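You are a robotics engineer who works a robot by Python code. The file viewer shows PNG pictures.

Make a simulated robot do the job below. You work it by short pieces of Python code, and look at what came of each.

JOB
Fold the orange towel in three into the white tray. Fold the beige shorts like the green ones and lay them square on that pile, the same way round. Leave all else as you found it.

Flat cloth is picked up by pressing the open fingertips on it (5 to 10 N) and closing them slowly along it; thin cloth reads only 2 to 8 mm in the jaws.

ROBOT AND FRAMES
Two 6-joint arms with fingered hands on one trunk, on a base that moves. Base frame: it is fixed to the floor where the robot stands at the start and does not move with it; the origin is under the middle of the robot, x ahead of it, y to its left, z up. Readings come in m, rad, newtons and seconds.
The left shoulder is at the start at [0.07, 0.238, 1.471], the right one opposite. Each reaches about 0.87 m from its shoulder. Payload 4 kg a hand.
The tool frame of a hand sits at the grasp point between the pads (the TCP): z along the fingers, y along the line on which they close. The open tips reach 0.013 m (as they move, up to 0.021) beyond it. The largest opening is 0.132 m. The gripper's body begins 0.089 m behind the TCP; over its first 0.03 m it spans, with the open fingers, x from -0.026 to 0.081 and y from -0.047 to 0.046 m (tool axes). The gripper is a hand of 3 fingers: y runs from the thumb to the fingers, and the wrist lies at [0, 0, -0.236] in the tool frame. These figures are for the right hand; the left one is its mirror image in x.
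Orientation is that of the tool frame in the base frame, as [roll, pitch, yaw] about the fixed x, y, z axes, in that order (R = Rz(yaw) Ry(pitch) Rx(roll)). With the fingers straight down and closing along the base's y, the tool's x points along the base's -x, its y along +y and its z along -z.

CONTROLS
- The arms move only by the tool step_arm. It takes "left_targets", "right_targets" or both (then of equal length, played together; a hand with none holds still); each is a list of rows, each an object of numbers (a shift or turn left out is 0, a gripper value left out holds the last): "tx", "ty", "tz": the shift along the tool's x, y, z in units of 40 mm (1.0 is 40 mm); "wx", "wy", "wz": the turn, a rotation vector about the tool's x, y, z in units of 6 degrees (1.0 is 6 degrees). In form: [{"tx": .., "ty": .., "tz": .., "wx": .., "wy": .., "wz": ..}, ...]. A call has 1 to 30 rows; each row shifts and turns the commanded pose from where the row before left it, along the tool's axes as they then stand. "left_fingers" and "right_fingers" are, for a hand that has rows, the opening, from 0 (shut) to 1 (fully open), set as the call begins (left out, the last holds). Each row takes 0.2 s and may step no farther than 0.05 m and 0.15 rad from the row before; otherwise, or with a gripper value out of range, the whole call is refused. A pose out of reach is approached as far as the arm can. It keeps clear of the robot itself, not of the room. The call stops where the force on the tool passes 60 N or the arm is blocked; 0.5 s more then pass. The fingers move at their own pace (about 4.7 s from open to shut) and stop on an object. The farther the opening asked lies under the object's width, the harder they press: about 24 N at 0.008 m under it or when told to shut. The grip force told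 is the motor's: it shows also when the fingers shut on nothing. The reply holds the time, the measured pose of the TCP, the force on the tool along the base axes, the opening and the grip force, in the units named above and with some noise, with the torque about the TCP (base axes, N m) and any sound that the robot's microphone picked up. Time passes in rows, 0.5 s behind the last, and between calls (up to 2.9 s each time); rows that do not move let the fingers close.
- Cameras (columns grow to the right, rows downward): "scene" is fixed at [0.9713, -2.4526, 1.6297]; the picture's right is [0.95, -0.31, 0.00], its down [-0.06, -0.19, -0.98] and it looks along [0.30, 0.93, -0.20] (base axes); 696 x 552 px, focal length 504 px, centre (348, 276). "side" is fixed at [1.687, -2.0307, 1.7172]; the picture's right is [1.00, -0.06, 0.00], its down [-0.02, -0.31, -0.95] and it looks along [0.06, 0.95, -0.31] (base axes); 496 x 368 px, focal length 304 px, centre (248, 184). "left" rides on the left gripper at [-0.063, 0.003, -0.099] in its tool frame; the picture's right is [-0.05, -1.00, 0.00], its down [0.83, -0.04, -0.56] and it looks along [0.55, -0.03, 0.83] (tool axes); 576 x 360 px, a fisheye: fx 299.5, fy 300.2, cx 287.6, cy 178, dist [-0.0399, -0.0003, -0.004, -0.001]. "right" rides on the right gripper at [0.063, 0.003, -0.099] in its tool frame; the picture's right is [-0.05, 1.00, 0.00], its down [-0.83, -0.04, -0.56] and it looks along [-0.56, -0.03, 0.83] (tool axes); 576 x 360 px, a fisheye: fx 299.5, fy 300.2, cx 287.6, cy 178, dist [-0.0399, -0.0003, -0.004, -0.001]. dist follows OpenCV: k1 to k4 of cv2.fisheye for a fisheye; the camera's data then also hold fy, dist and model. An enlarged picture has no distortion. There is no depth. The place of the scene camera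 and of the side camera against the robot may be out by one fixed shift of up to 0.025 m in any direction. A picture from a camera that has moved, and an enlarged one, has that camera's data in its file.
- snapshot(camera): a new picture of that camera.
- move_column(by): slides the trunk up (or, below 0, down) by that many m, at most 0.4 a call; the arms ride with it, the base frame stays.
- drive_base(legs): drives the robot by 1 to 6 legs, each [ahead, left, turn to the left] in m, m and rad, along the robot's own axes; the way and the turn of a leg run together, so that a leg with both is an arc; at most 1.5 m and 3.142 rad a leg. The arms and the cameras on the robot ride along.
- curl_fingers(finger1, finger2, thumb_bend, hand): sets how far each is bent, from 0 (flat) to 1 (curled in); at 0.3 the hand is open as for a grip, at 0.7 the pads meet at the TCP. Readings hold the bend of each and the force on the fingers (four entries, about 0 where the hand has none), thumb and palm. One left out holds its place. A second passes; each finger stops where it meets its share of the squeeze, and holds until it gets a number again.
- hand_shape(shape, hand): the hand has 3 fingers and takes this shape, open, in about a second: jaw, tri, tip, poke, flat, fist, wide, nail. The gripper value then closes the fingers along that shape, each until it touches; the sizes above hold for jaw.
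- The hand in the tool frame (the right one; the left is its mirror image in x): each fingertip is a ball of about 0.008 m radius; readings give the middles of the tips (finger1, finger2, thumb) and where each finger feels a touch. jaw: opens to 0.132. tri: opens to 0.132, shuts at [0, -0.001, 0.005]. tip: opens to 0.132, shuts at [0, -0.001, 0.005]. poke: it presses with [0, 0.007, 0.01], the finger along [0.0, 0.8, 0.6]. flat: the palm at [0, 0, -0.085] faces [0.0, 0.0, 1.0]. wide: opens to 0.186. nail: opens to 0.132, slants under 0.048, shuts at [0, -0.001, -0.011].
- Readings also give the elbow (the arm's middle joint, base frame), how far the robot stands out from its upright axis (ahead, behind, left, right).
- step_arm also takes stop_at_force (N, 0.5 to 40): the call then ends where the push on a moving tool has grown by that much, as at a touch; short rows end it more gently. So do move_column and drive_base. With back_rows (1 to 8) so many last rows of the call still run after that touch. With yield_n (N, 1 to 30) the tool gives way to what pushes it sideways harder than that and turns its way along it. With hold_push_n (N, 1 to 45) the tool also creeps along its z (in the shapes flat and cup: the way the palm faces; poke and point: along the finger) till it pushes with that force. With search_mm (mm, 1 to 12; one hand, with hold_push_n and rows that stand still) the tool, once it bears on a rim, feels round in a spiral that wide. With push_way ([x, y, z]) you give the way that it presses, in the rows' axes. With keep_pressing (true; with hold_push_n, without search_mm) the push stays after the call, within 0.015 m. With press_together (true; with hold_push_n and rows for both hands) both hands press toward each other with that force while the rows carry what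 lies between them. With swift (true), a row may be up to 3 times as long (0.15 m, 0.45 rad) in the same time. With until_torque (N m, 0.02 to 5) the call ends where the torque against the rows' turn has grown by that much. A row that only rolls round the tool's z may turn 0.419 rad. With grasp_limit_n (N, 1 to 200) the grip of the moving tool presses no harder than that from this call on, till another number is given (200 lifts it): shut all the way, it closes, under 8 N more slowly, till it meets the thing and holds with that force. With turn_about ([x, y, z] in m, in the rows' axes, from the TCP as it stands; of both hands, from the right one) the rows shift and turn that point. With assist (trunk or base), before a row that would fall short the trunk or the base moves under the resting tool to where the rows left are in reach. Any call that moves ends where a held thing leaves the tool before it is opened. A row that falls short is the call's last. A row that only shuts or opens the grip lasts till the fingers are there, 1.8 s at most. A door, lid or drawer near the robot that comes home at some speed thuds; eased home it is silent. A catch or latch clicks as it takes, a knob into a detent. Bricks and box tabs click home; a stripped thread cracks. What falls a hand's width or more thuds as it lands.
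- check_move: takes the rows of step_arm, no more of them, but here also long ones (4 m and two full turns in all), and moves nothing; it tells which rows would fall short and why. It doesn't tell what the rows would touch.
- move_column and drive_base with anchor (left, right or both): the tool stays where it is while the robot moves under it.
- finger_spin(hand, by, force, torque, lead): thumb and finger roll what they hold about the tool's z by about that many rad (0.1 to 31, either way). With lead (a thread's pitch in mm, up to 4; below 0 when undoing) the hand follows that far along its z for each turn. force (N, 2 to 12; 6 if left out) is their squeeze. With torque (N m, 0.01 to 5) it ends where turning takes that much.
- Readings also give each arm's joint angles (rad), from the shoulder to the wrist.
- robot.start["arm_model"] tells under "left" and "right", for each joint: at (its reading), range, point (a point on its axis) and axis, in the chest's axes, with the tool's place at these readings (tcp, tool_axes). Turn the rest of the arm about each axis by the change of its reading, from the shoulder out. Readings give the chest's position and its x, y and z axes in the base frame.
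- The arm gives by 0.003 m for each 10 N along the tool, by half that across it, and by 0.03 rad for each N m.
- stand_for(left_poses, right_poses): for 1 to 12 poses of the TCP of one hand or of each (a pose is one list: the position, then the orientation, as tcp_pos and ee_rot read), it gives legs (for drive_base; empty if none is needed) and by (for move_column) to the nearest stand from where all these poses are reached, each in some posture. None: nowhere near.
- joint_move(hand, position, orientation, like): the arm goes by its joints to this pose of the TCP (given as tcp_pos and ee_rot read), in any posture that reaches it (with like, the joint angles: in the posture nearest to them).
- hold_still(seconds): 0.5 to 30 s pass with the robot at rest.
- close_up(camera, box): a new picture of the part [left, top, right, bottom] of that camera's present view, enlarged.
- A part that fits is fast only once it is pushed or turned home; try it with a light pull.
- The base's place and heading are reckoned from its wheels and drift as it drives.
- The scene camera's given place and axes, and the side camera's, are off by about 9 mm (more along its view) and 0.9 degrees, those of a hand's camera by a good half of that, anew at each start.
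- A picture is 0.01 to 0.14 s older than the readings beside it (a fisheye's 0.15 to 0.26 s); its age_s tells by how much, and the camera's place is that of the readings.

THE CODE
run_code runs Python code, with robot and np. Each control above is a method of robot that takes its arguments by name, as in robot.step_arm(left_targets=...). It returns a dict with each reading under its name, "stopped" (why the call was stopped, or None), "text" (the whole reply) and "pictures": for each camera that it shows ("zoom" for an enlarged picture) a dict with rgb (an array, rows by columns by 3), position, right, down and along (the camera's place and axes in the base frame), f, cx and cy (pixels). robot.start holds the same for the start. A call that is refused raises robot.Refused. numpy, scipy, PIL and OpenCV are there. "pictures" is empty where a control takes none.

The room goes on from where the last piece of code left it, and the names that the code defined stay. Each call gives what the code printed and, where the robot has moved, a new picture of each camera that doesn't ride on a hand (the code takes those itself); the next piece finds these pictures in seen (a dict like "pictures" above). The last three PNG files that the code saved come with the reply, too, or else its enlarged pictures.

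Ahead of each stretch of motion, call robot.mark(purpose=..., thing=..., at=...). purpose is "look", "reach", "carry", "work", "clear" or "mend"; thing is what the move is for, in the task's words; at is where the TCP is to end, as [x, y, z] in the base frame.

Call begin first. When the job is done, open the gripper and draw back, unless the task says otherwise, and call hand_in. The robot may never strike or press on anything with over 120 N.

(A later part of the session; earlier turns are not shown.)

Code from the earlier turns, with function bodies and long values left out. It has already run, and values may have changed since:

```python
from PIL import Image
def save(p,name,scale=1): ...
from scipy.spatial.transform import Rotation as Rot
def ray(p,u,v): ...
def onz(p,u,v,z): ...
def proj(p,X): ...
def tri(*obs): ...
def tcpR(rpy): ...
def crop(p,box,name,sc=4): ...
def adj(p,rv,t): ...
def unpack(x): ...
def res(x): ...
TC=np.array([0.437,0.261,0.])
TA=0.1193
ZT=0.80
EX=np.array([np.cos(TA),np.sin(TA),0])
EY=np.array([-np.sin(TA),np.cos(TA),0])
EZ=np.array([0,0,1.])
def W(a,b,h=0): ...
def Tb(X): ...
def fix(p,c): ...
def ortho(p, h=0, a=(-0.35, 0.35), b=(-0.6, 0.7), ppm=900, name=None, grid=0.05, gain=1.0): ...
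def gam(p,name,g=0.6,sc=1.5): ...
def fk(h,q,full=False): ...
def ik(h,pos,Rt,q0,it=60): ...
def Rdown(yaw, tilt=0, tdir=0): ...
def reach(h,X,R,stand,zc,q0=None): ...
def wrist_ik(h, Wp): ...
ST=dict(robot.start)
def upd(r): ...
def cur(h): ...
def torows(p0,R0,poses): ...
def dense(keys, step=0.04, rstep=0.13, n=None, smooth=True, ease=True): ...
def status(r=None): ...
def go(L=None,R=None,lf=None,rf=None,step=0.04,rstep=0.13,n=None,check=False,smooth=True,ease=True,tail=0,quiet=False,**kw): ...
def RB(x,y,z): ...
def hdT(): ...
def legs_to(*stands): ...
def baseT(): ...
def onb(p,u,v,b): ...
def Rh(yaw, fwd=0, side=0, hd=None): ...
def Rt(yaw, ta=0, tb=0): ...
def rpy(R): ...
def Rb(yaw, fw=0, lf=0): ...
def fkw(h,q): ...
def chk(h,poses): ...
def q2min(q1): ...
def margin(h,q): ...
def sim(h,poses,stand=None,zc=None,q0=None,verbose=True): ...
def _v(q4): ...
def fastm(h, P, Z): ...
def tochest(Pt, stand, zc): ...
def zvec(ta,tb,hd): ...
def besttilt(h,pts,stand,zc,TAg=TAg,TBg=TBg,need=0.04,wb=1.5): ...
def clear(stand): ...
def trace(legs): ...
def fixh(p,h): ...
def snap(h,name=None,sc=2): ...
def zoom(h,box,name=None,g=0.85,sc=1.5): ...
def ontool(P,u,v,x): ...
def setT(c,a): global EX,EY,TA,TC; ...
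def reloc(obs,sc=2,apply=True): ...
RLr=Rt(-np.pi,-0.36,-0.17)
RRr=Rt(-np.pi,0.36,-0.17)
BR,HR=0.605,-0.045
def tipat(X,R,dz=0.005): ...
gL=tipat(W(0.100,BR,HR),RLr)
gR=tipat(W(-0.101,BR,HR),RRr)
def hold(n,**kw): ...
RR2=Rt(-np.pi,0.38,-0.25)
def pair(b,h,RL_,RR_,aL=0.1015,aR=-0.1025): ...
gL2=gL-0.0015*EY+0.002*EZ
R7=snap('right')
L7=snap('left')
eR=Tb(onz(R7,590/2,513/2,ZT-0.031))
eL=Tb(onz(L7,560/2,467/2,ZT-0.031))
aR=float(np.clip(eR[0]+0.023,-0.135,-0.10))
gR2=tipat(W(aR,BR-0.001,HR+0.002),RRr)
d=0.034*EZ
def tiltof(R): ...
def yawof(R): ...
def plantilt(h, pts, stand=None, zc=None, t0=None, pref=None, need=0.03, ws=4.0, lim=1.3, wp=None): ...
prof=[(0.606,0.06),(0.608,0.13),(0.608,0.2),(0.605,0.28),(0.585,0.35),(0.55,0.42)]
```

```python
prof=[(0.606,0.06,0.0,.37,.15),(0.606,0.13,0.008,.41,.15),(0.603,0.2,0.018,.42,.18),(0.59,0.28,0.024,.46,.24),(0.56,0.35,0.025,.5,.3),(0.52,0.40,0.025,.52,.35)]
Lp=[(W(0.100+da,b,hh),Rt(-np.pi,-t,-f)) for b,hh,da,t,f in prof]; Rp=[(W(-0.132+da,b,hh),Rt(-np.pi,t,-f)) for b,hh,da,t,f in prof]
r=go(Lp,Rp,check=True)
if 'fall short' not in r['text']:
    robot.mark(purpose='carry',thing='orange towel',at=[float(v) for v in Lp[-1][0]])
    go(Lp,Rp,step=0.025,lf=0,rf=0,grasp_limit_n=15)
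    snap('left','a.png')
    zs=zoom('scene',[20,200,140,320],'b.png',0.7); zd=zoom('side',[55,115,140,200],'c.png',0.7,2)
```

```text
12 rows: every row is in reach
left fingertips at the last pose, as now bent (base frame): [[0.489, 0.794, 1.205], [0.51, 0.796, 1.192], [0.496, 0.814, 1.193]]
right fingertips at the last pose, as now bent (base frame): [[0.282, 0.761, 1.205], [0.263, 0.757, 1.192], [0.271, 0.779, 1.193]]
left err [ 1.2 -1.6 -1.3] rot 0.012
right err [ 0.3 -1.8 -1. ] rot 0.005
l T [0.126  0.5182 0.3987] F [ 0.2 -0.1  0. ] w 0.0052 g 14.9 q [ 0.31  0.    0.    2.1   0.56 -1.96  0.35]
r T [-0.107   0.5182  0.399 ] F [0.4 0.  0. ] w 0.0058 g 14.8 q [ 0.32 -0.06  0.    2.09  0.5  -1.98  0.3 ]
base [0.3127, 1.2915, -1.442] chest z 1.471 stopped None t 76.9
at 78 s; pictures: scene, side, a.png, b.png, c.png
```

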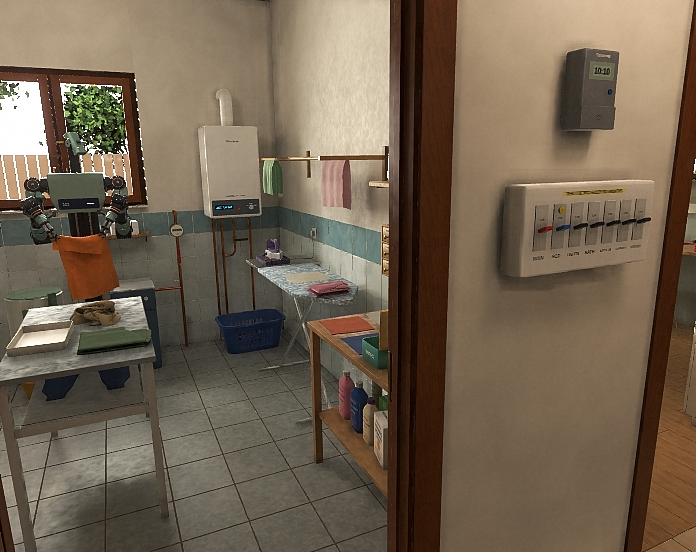

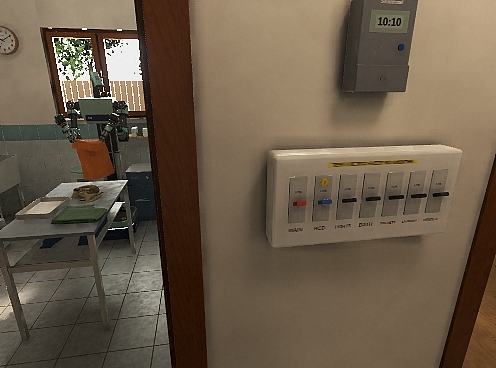

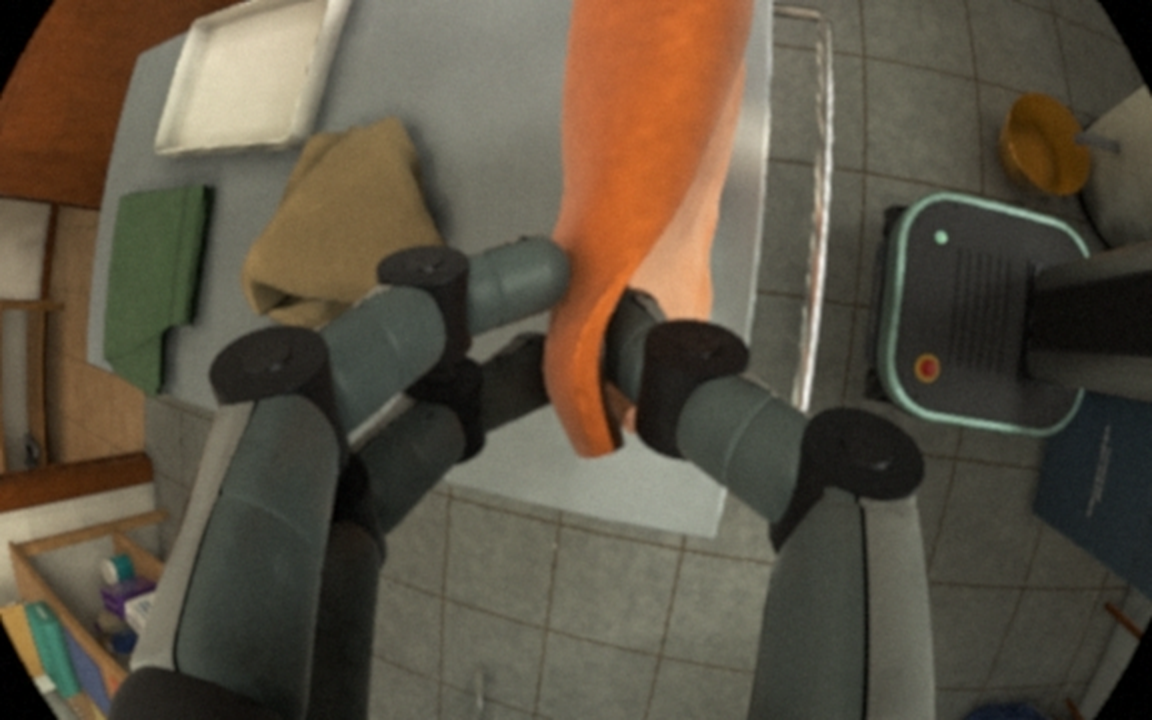

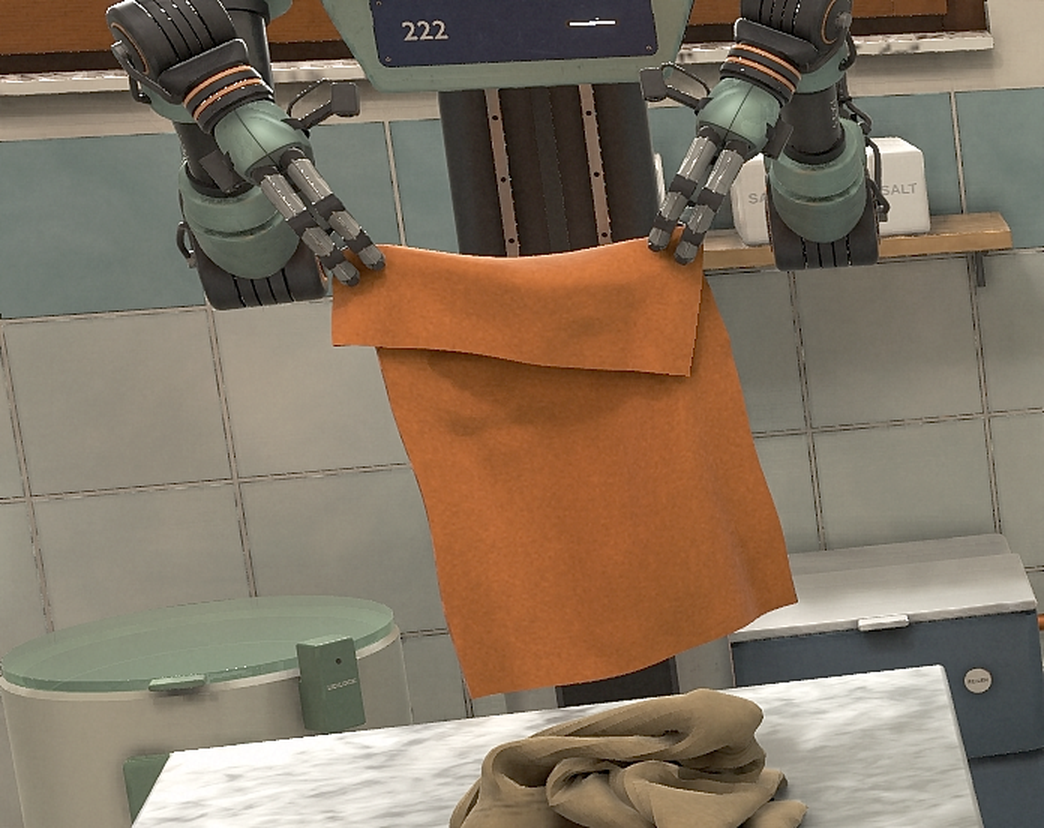

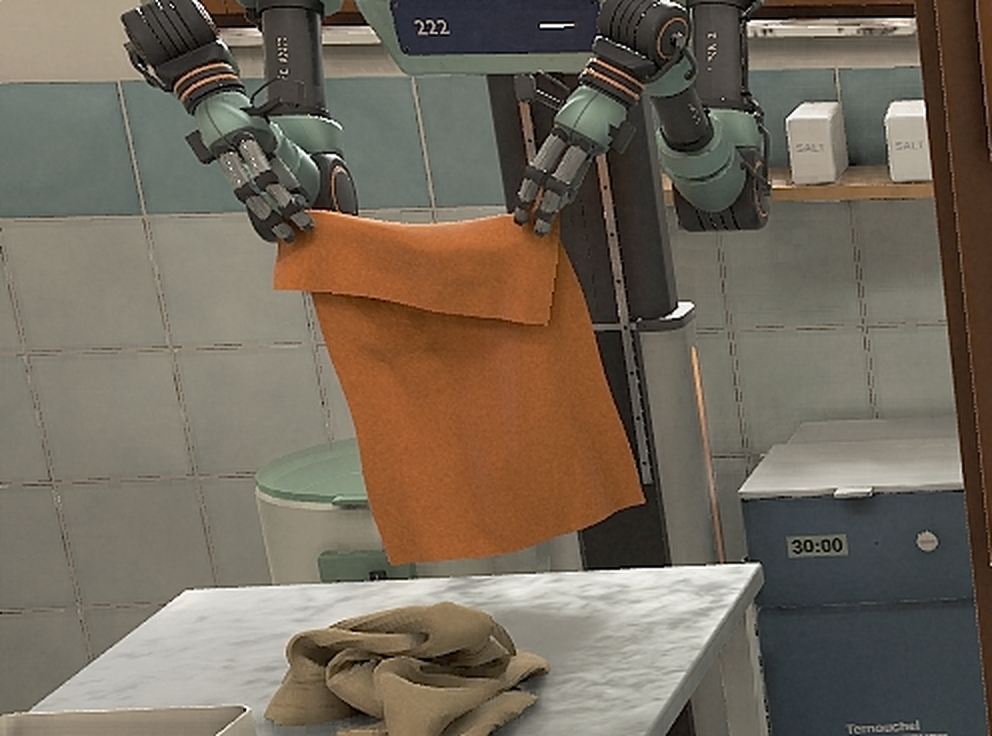

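```python
# the fixed cameras work in the true floor frame, where the table is at its first-measured place
TC0=np.array([0.437,0.261,0.]);TA0=0.1193
def tofix(p):
    # carries a fixed camera into the present odometry frame
    Rz=Rot.from_euler('z',TA-TA0).as_matrix(); q=dict(p)
    for k in('right','down','along'): q[k]=Rz@p[k]
    q['position']=Rz@(p['position']-TC0)+TC; return q
ZS=tofix(zs);ZD=tofix(zd)
pts={'R f1':((374,258),(302,219)),'L f1':((658,240),(521,216)),'flap R':((332,345),(274,289)),'flap L':((690,376),(548,325)),'end R':((472,697),(392,565)),'end L':((798,601),(645,503)),'top mid':((520,257),(415,223)),'apex L':((700,238),(560,215)),'apex R':((335,275),(280,240))}
for k,(a_,b_) in pts.items():
    X,e=tri((ZS,a_[0]/1.5,a_[1]/1.5),(ZD,b_[0]/2,b_[1]/2)); print(k,Tb(X).round(3),e,onb(ZS,a_[0]/1.5,a_[1]/1.5,0.518).round(3))
for h in('left','right'):
    p,R=cur(h); print(h,[Tb(p+R@np.array(t)).round(3) for t in ST[h+'_fingertips']])
```

```text
R f1 [-0.099  0.504  0.406] [0.0004, 0.0004] [-0.1    0.518  0.404]
L f1 [0.111 0.512 0.404] [0.0013, 0.0013] [0.111 0.518 0.404]
flap R [-0.137  0.501  0.336] [0.0011, 0.0011] [-0.139  0.518  0.334]
flap L [0.123 0.506 0.287] [0.0008, 0.0008] [0.123 0.518 0.286]
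end R [-0.072  0.507  0.028] [0.0001, 0.0001] [-0.072  0.518  0.026]
end L [0.187 0.539 0.076] [0.0006, 0.0006] [0.187 0.518 0.08 ]
top mid [0.006 0.513 0.398] [0.0001, 0.0001] [0.006 0.518 0.397]
apex L [0.143 0.536 0.4  ] [0.0016, 0.0016] [0.143 0.518 0.404]
apex R [-0.129  0.516  0.388] [0.0046, 0.0046] [-0.13   0.518  0.392]
left [array([0.114, 0.512, 0.403]), array([0.135, 0.512, 0.39 ]), array([0.123, 0.53 , 0.392])]
right [array([-0.095,  0.51 ,  0.403]), array([-0.116,  0.508,  0.391]), array([-0.104,  0.528,  0.393])]
at 78 s; pictures: none, as the robot has not moved
```

```python
lg=legs_to((-0.01,0.905,-0.7),(-0.08,0.825,0)); trace(lg)
robot.mark(purpose='carry',thing='orange towel',at=[float(v) for v in W(-0.07,0.40,0.40)])
r=upd(robot.drive_base(legs=lg)); status(); print(baseT())
L8=snap('left','a.png');R8=snap('right','b.png')
A=ortho(L8,-0.8,a=(-0.6,0.6),b=(0.4,1.4),ppm=600,grid=0.1,gain=1.5);B=ortho(R8,-0.8,a=(-0.6,0.6),b=(0.4,1.4),ppm=600,grid=0.1,gain=1.3)
Image.fromarray(np.hstack([A,B])).save('c.png')
```

```text
[ 0.109 -0.072  0.884] end [-0.01   0.905 -0.7  ] min clear 0.012 5
[-0.039 -0.101  0.7  ] end [-0.08   0.825  0.   ] min clear 0.027 19
l T [0.4312 0.9402 0.3988] F [0.3 0.  0.4] w 0.0049 g 15.0 q [ 0.31  0.01  0.    2.1   0.57 -1.96  0.35]
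r T [0.4311 0.7071 0.3988] F [0.  0.5 0.1] w 0.0055 g 14.9 q [ 0.32 -0.06  0.    2.09  0.5  -1.98  0.3 ]
base [0.2542, 1.0752, 0.13] chest z 1.471 stopped None t 82.4
[-0.0792  0.8242 -0.0119]
at 83 s; pictures: scene, side, a.png, b.png, c.png
```

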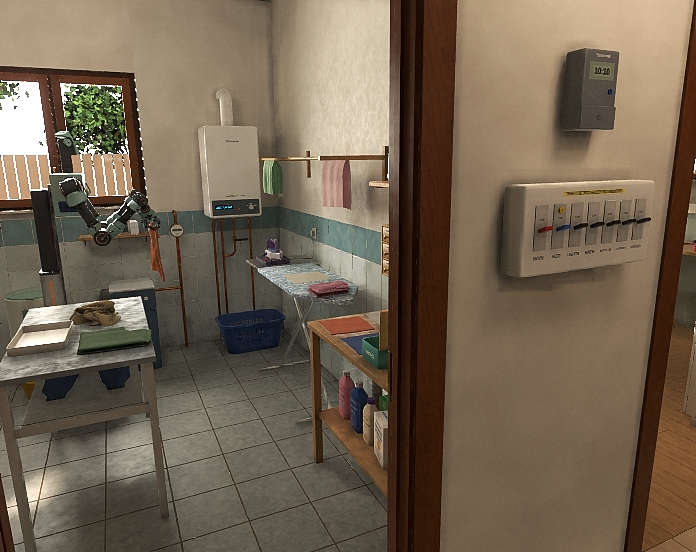

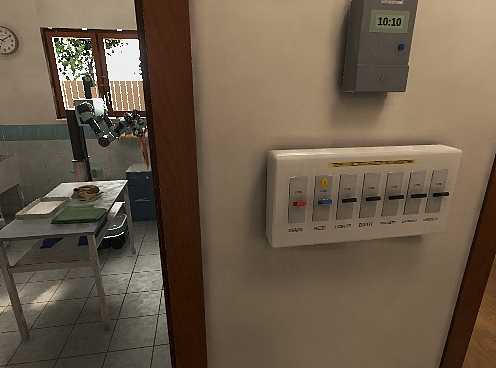

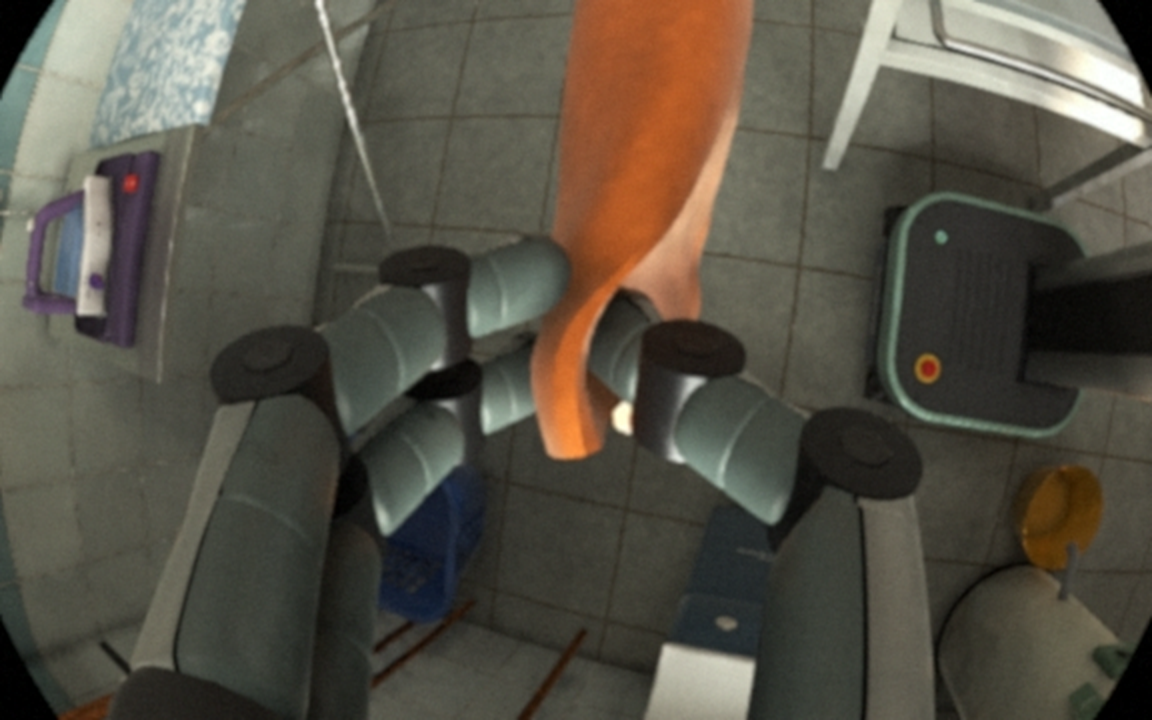

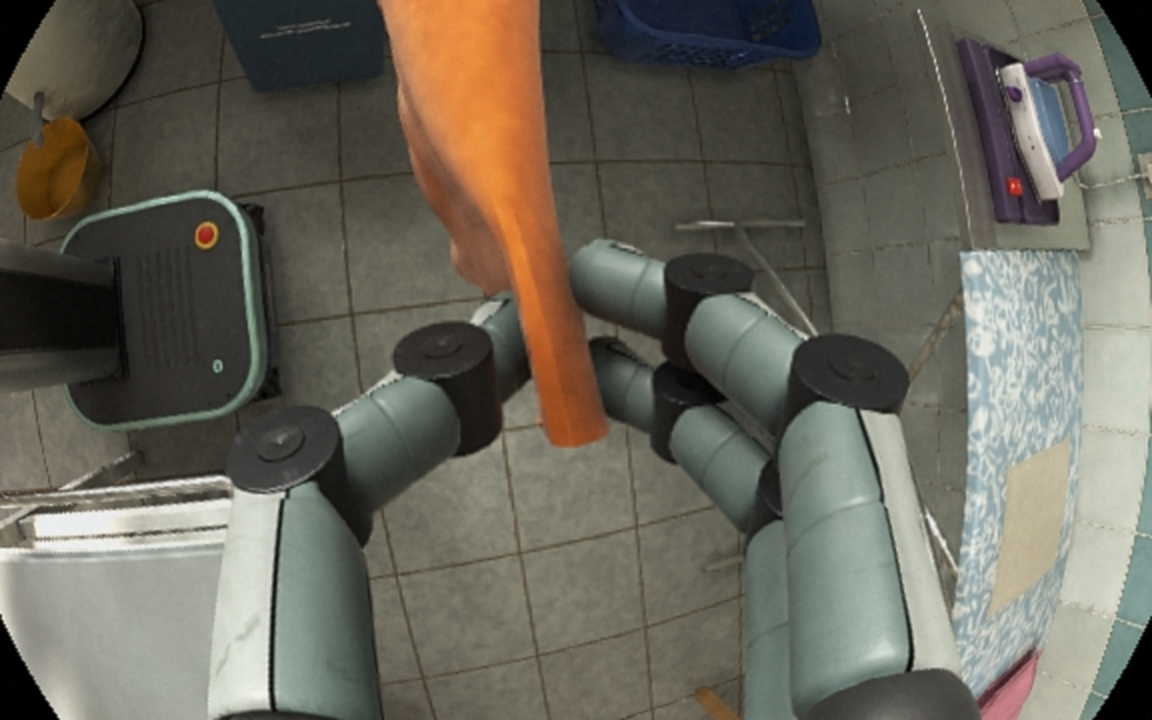

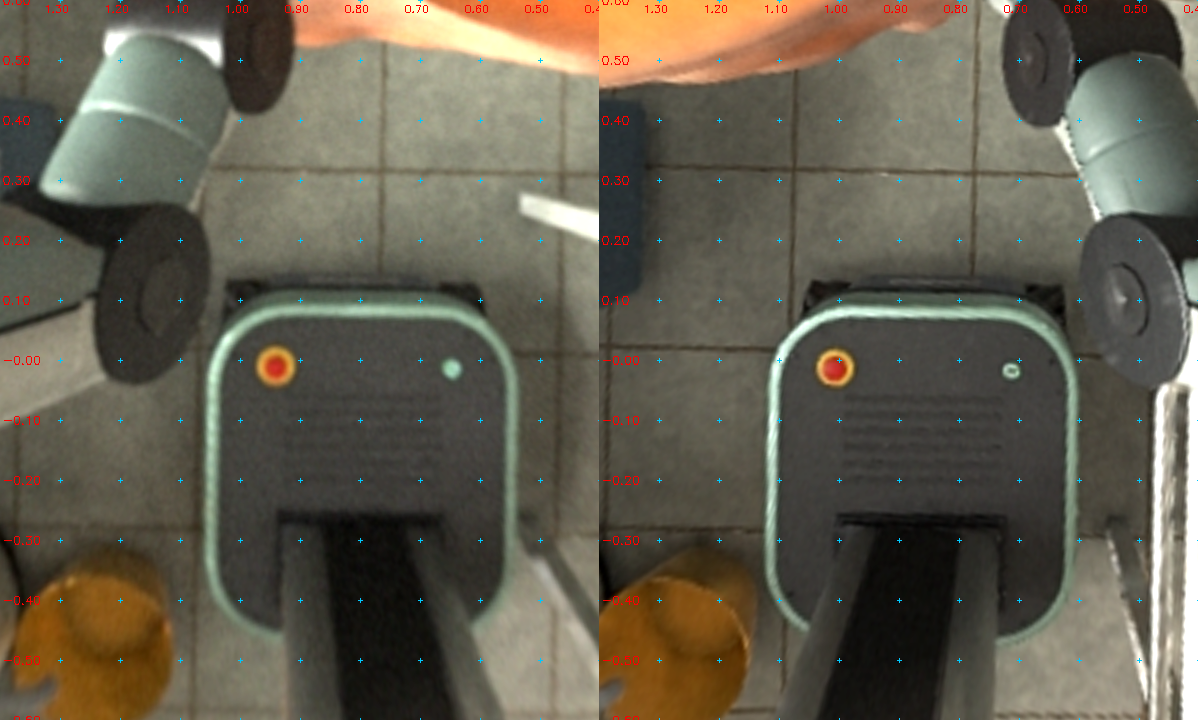

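```python
lg=legs_to((-0.585,0.825,0),(-0.575,0.41,0)); trace(lg)
r=upd(robot.drive_base(legs=lg)); status(); print(baseT())
L9=snap('left','a.png');R9=snap('right','b.png')
```

```text
[-0.506 -0.002  0.012] end [-0.585  0.825  0.   ] min clear 0.023 5
[ 0.01  -0.415  0.   ] end [-0.575  0.41   0.   ] min clear 0.034 19
l T [-0.071   0.5322  0.3987] F [-0.1 -0.1  0.2] w 0.0049 g 14.8 q [ 0.31  0.    0.    2.1   0.57 -1.96  0.35]
r T [-0.0677  0.2991  0.3991] F [0.1 0.4 0.1] w 0.0055 g 15.2 q [ 0.32 -0.06  0.    2.09  0.5  -1.98  0.3 ]
base [-0.1835, 0.5932, 0.146] chest z 1.471 stopped None t 90.2
[-0.5807  0.409   0.0041]
at 91 s; pictures: scene, side, a.png, b.png
```

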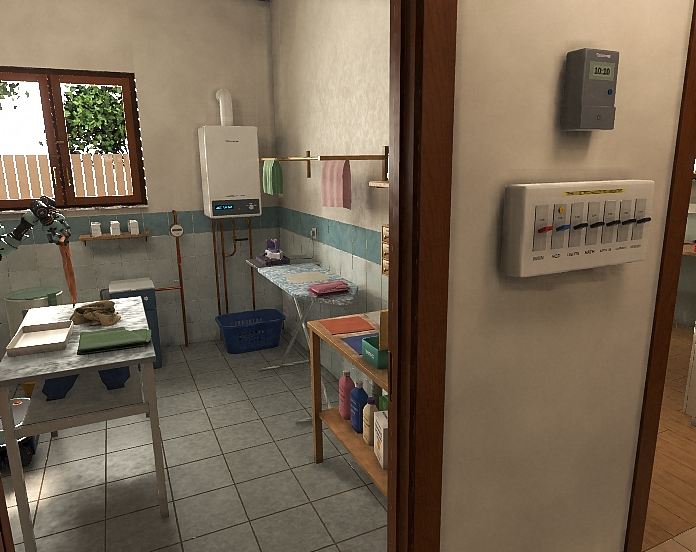

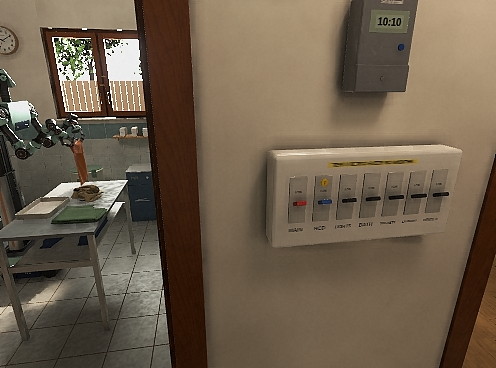

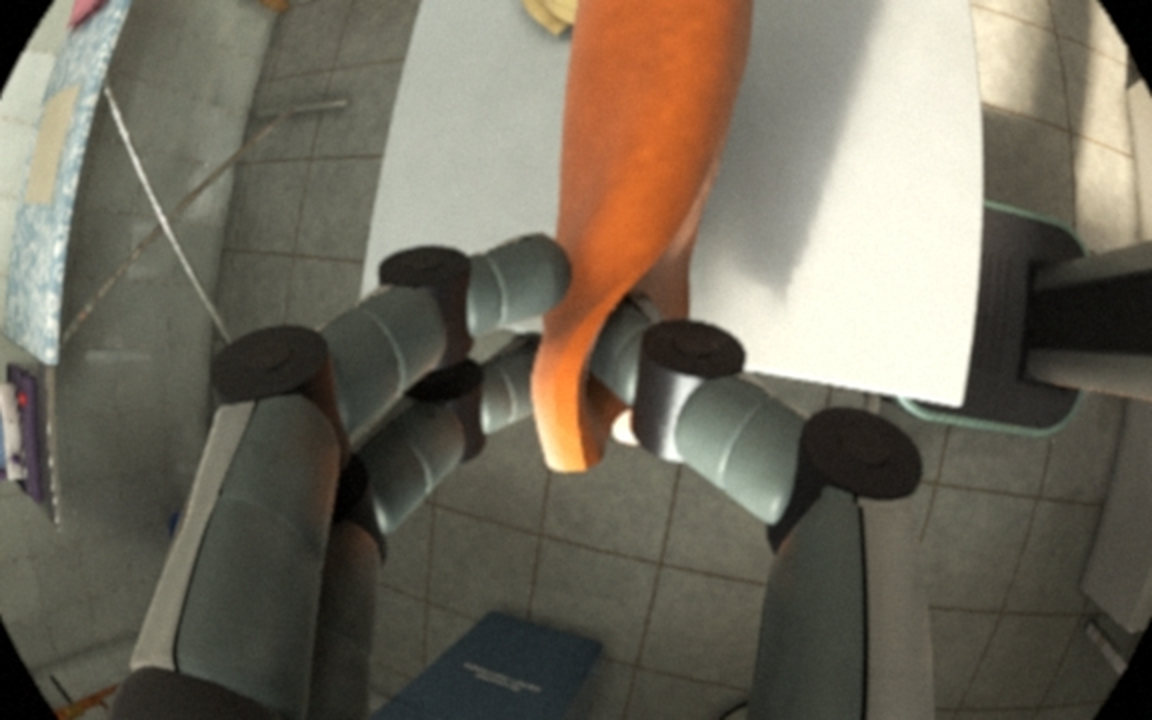

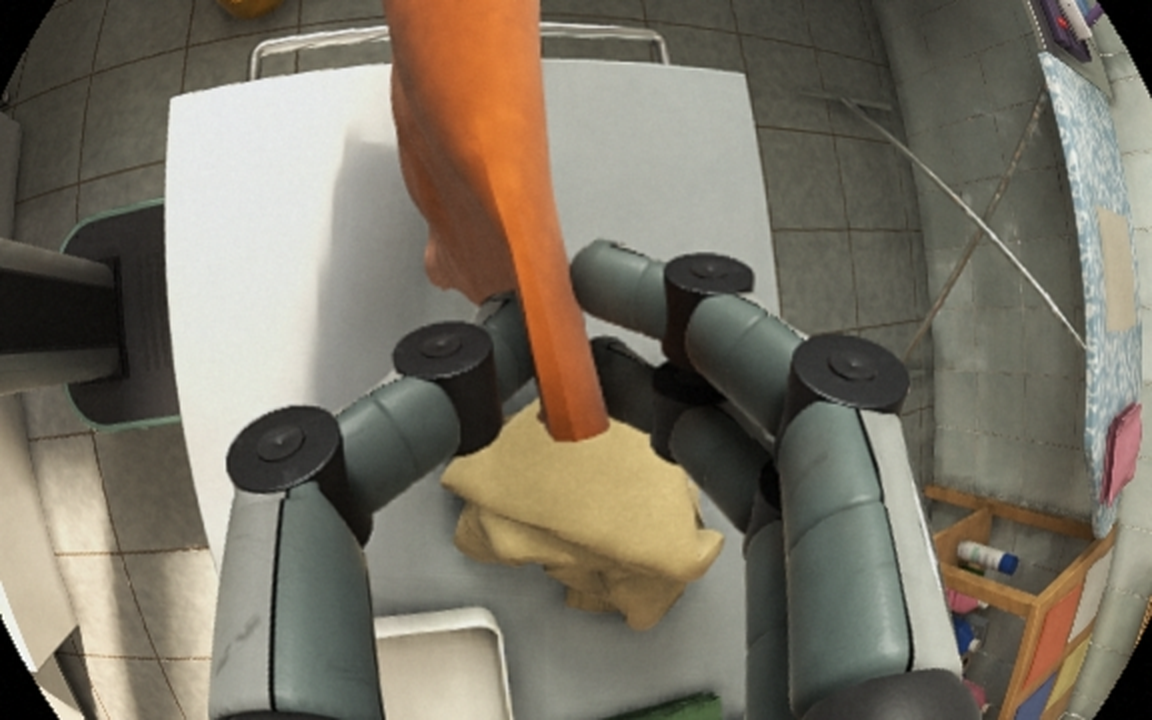

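```python
reloc([(L9,962,406,'LN'),(L9,760,373,'L'),(L9,972,10,'N'),(L9,984,200,'N'),(L9,416,10,'F'),(L9,362,285,'F'),(R9,171,98,'LN'),(R9,745,73,'LF'),(R9,380,65,'L'),(R9,560,58,'L'),(R9,777,300,'F'),(R9,185,440,'N'),(R9,213,570,'N')])
print(baseT())
def mkpath(h,pts,yaw,t0=None,pref=None,need=0.03,ws=4.,stand=None,zc=None,wp=None,show=True):
    tl,ms=plantilt(h,pts,stand,zc,t0=tiltof(cur(h)[1]) if t0 is None else t0,pref=pref,need=need,ws=ws,wp=wp)
    if show: print(h,[tuple(float(x) for x in t) for t in tl],ms)
    yaws=np.broadcast_to(yaw,len(pts))
    return [(W(*p),Rt(y,*t)) for p,t,y in zip(pts,tl,yaws)]
bc=0.405
prof=[(0.03,0.395,0.6),(0.13,0.39,0.),(0.15,0.365,0.),(0.11,0.315,0.1),(0.0,0.205,0.3),(-0.11,0.105,0.7),(-0.175,0.05,1.2),(-0.205,0.022,1.5)]
def offs(i,t):
    k=0.024*(0.5 if i==0 else 1); t=0 if i==0 else t
    return np.array([-np.sin(t)*k,0,np.cos(t)*k])
ptsL=[np.array([a,bc+0.114,hh])-offs(i,t) for i,(a,hh,t) in enumerate(prof)]
ptsR=[np.array([a,bc-0.114,hh])+offs(i,t) for i,(a,hh,t) in enumerate(prof)]
Lp=mkpath('left',ptsL,-np.pi/2); Rp=mkpath('right',ptsR,-np.pi/2)
r=go(Lp,Rp,check=True)
```

```text
shift [-0.0132  0.0008 -0.0124] res mm [-2.2  0.8 -0.2  0.5 -0.   1.3 -4.   0.5  1.5  0.6  3.3 -0.   1.3 -0.7
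  0.1 -2.8]
[-0.5727  0.3992  0.0165]
left [(0.25, -0.35), (0.2, -0.25), (0.2, -0.2), (0.1, -0.2), (0.0, -0.2), (-0.1, -0.3), (-0.15, -0.3), (-0.15, -0.3)] [0.06, 0.13, 0.03, 0.05, 0.07, 0.03, 0.03, 0.03]
right [(0.3, 0.4), (0.2, 0.25), (0.15, 0.2), (0.1, 0.2), (0.05, 0.25), (0.0, 0.35), (-0.05, 0.35), (-0.05, 0.35)] [0.05, 0.17, 0.04, 0.13, 0.03, 0.03, 0.03, 0.04]
20 rows: every row is in reach
left fingertips at the last pose, as now bent (base frame): [[0.196, 0.75, 0.82], [0.191, 0.772, 0.812], [0.177, 0.759, 0.82]]
right fingertips at the last pose, as now bent (base frame): [[0.178, 0.542, 0.824], [0.178, 0.52, 0.816], [0.159, 0.528, 0.822]]
at 94 s; pictures: scene, side
```

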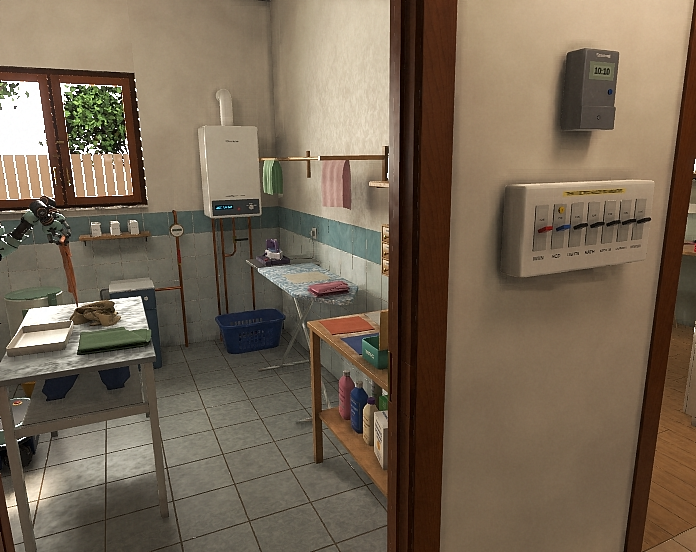

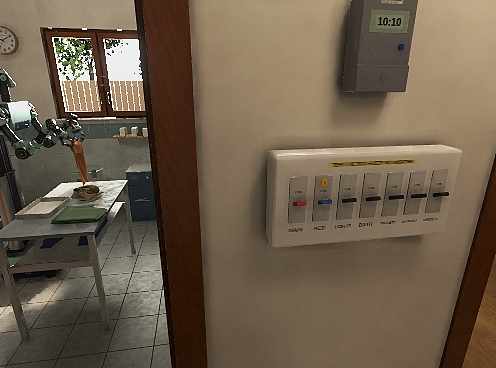

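```python
Lp=mkpath('left',ptsL,-np.pi/2,pref=(0.2,0)); Rp=mkpath('right',ptsR,-np.pi/2,pref=(0.2,0))
r=go(Lp,Rp,check=True)
if 'fall short' not in r['text']:
    robot.mark(purpose='mend',thing='orange towel',at=[float(v) for v in Lp[-1][0]])
    go(Lp,Rp,step=0.026)
    snap('left','a.png')
    zs=zoom('scene',[0,260,140,360],'b.png',0.8); zd=zoom('side',[45,150,135,215],'c.png',0.8,2)
```

```text
left [(0.3, -0.35), (0.25, -0.25), (0.2, -0.2), (0.2, -0.2), (0.15, -0.3), (0.15, -0.35), (0.15, -0.35), (0.15, -0.35)] [0.09, 0.17, 0.03, 0.14, 0.04, 0.04, 0.04, 0.04]
right [(0.3, 0.4), (0.25, 0.3), (0.2, 0.25), (0.2, 0.25), (0.2, 0.35), (0.2, 0.4), (0.2, 0.4), (0.2, 0.4)] [0.05, 0.22, 0.09, 0.19, 0.04, 0.05, 0.05, 0.05]
20 rows: every row is in reach
left fingertips at the last pose, as now bent (base frame): [[0.196, 0.75, 0.822], [0.193, 0.772, 0.813], [0.178, 0.759, 0.816]]
right fingertips at the last pose, as now bent (base frame): [[0.178, 0.542, 0.826], [0.18, 0.52, 0.817], [0.16, 0.529, 0.819]]
left err [ 1.9 -1.5  2.5] rot 0.006
right err [ 0.8 -1.4  0.5] rot 0.002
l T [-0.1793  0.5172  0.0228] F [1.4 0.1 4.6] w 0.0052 g 15.3 q [-0.12 -0.11  0.    1.44  0.26 -1.18 -0.12]
r T [-0.2284  0.2895  0.0242] F [0.6 0.5 1.4] w 0.0055 g 14.6 q [-0.31 -0.1   0.    1.58  0.34 -1.1  -0.16]
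base [-0.1834, 0.5929, 0.146] chest z 1.4711 stopped None t 101.7
at 102 s; pictures: scene, side, a.png, b.png, c.png
```

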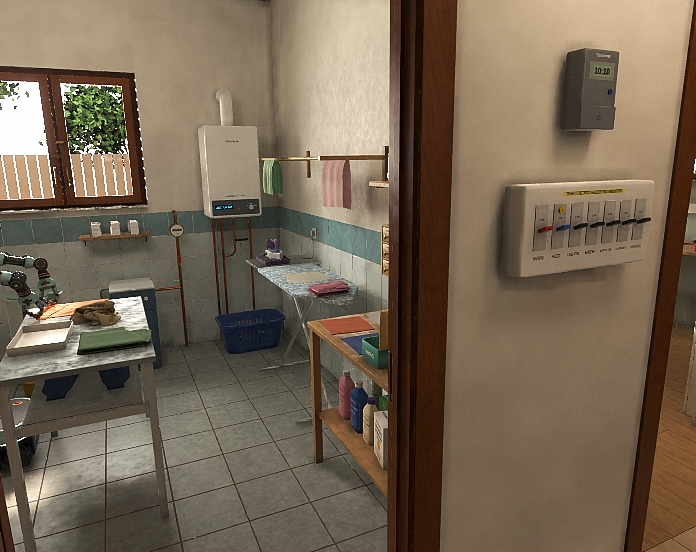

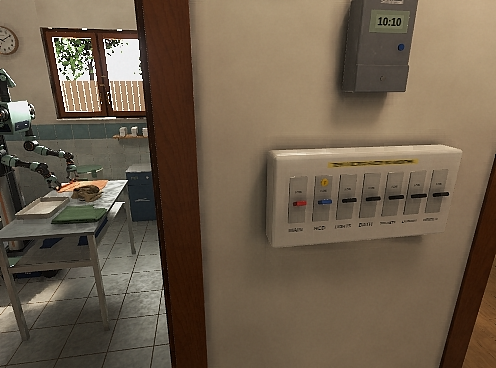

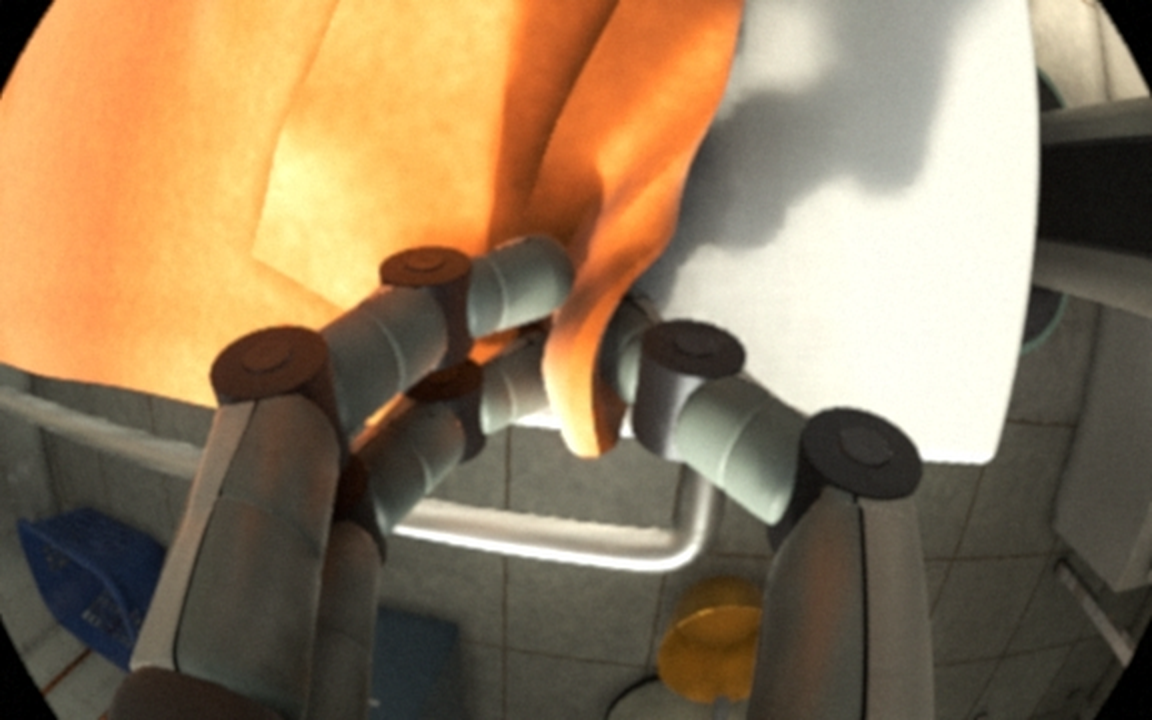

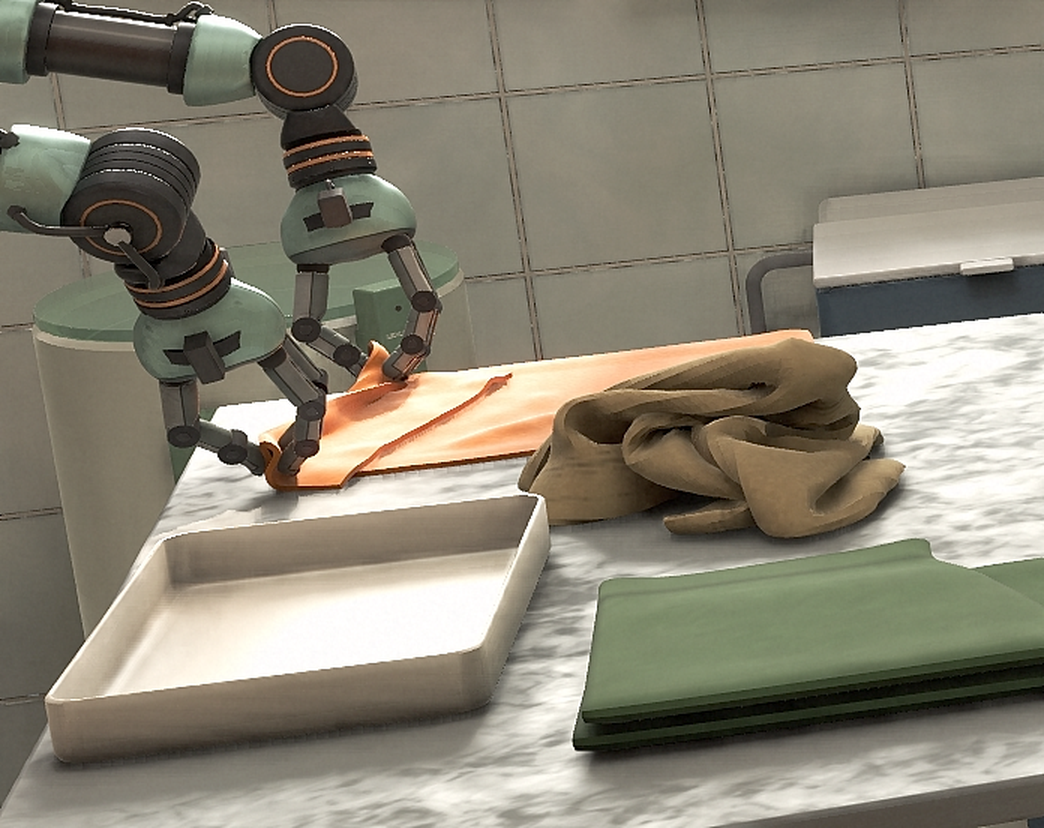

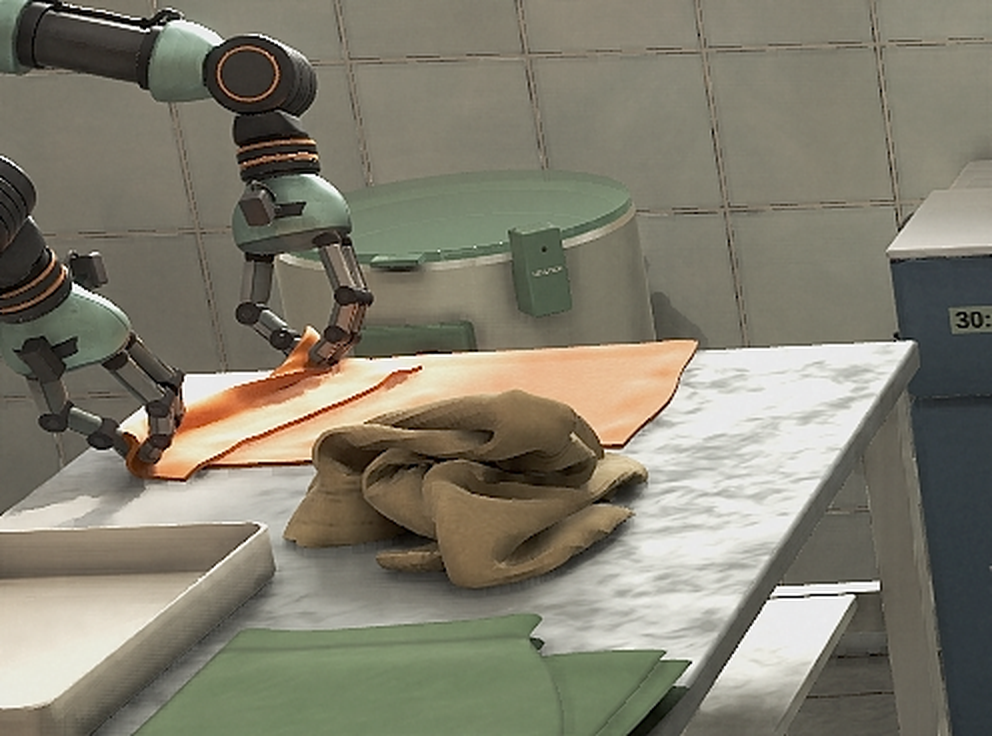

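```python
robot.mark(purpose='reach',thing='orange towel',at=[float(v) for v in W(-0.02,0.52,0.17)])
pl,Rl=cur('left');pr,Rr=cur('right')
go([(pl+0.010*EZ,Rl)],[(pr+0.010*EZ,Rr)],n=4,ease=False,lf=0.5,rf=0.5,grasp_limit_n=200,quiet=True)
pl,Rl=cur('left');pr,Rr=cur('right')
Lp=[(pl+0.04*EZ,Rl),(W(-0.13,0.525,0.13),Rt(-np.pi/2,0.05,-0.36)),(W(-0.02,0.525,0.17),Rt(-np.pi/2,0,-0.25))]
Rp=[(pr+0.04*EZ,Rr),(W(-0.15,0.28,0.13),Rt(-np.pi/2,0.05,0.40)),(W(-0.02,0.285,0.17),Rt(-np.pi/2,0,0.28))]
r=go(Lp,Rp,check=True)
if 'fall short' not in r['text']:
    go(Lp,Rp)
    La=snap('left');Ra=snap('right')
    A=ortho(La,0.003,a=(-0.32,0.32),b=(0.15,0.62),ppm=1300);B=ortho(Ra,0.003,a=(-0.32,0.32),b=(0.15,0.62),ppm=1300)
    Image.fromarray(np.hstack([A,B])).save('a.png')
    zs=tofix(zoom('scene',[20,270,130,350],'b.png',0.8))
```

```text
8 rows: every row is in reach
left fingertips at the last pose, as now bent (base frame): [[0.39, 0.782, 0.968], [0.387, 0.806, 0.963], [0.306, 0.784, 0.967]]
right fingertips at the last pose, as now bent (base frame): [[0.418, 0.569, 0.969], [0.421, 0.546, 0.963], [0.338, 0.546, 0.967]]
left err [-0.6  0.9  1. ] rot 0.008
right err [ 0.1 -1.1  0.8] rot 0.003
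l T [-0.0205  0.526   0.171 ] F [ 0.2 -0.1 -0.2] w 0.0664 g 0.2 q [ 0.44 -0.12  0.    1.24  0.14 -1.66  0.06]
r T [-0.02    0.2839  0.1708] F [0.  0.  0.3] w 0.0661 g 0.0 q [ 0.43 -0.12  0.    1.25  0.18 -1.66  0.08]
base [-0.1834, 0.5929, 0.146] chest z 1.471 stopped None t 106.0
at 106 s; pictures: scene, side, a.png, b.png
```

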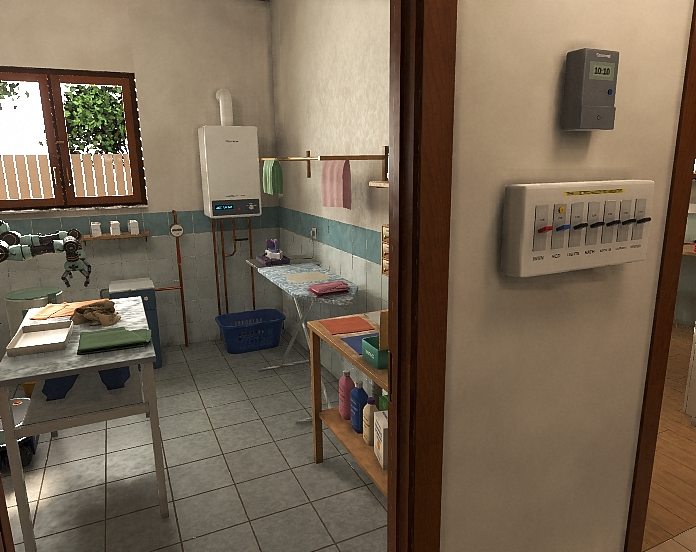

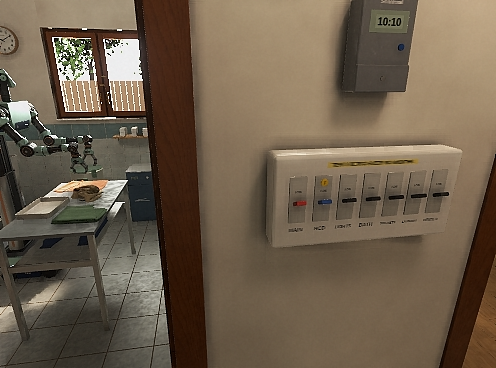

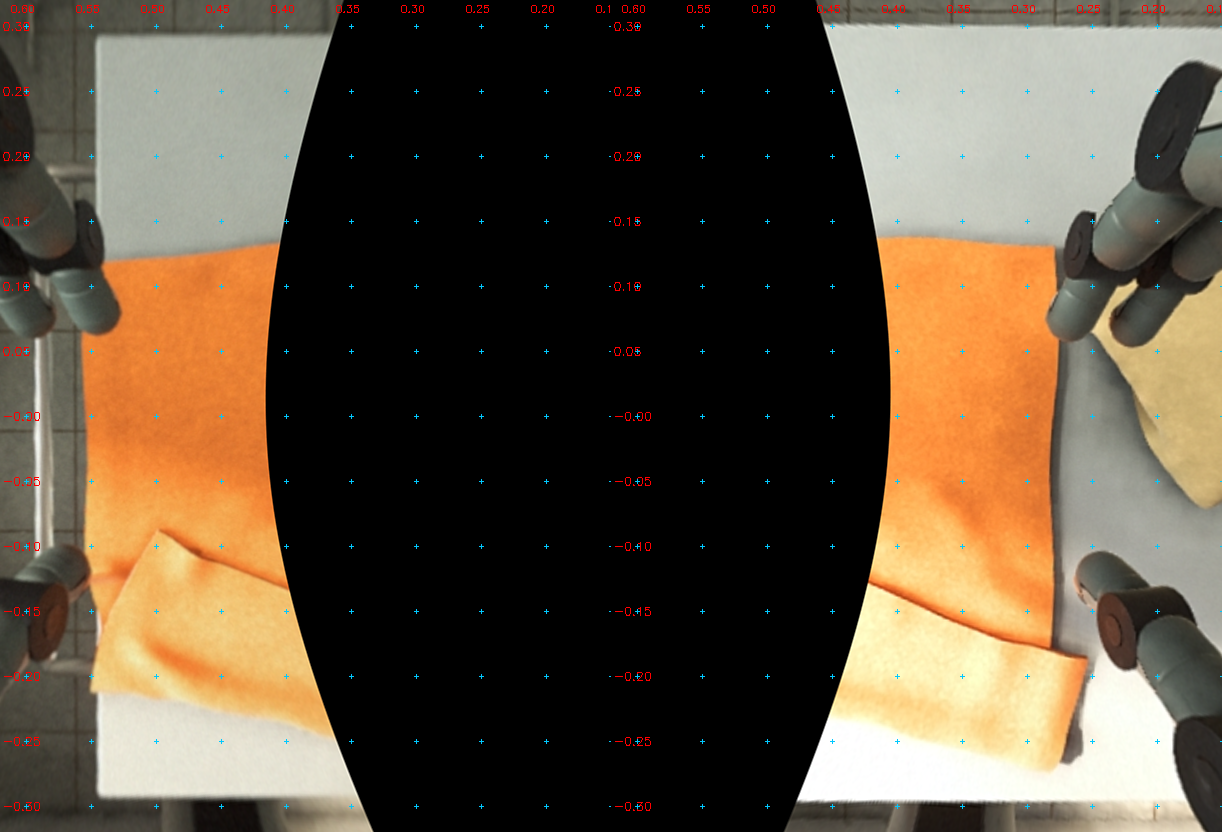

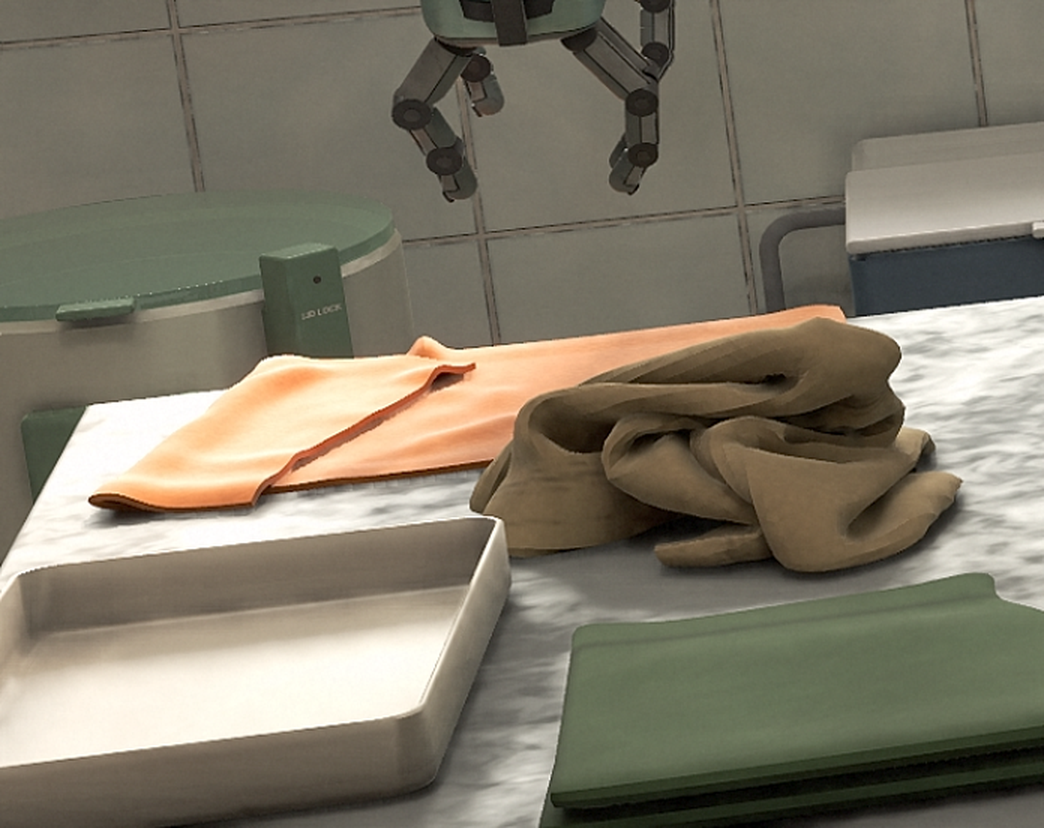

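```python
tL=np.array([-0.029,0.522,0.016]);tR=np.array([-0.021,0.308,0.016])
for zc in (1.42,1.40,1.38,1.36,1.34,1.32):
    print(zc,[round(float(fastm(h,tochest(t+[0,0,dh],baseT(),zc),np.array([0,0,-1.]))[0]),3) for h,t in(('left',tL),('right',tR)) for dh in (0,0.03)])
```

```text
1.42 [-0.005, -0.043, -0.004, -0.048]
1.4 [-0.032, -0.063, -0.035, -0.069]
1.38 [-0.054, -0.078, -0.059, -0.087]
1.36 [-0.071, -0.091, -0.079, -0.102]
1.34 [-0.085, -0.102, -0.095, -0.114]
1.32 [-0.097, -0.11, -0.108, -0.123]
at 106 s; pictures: none, as the robot has not moved
```

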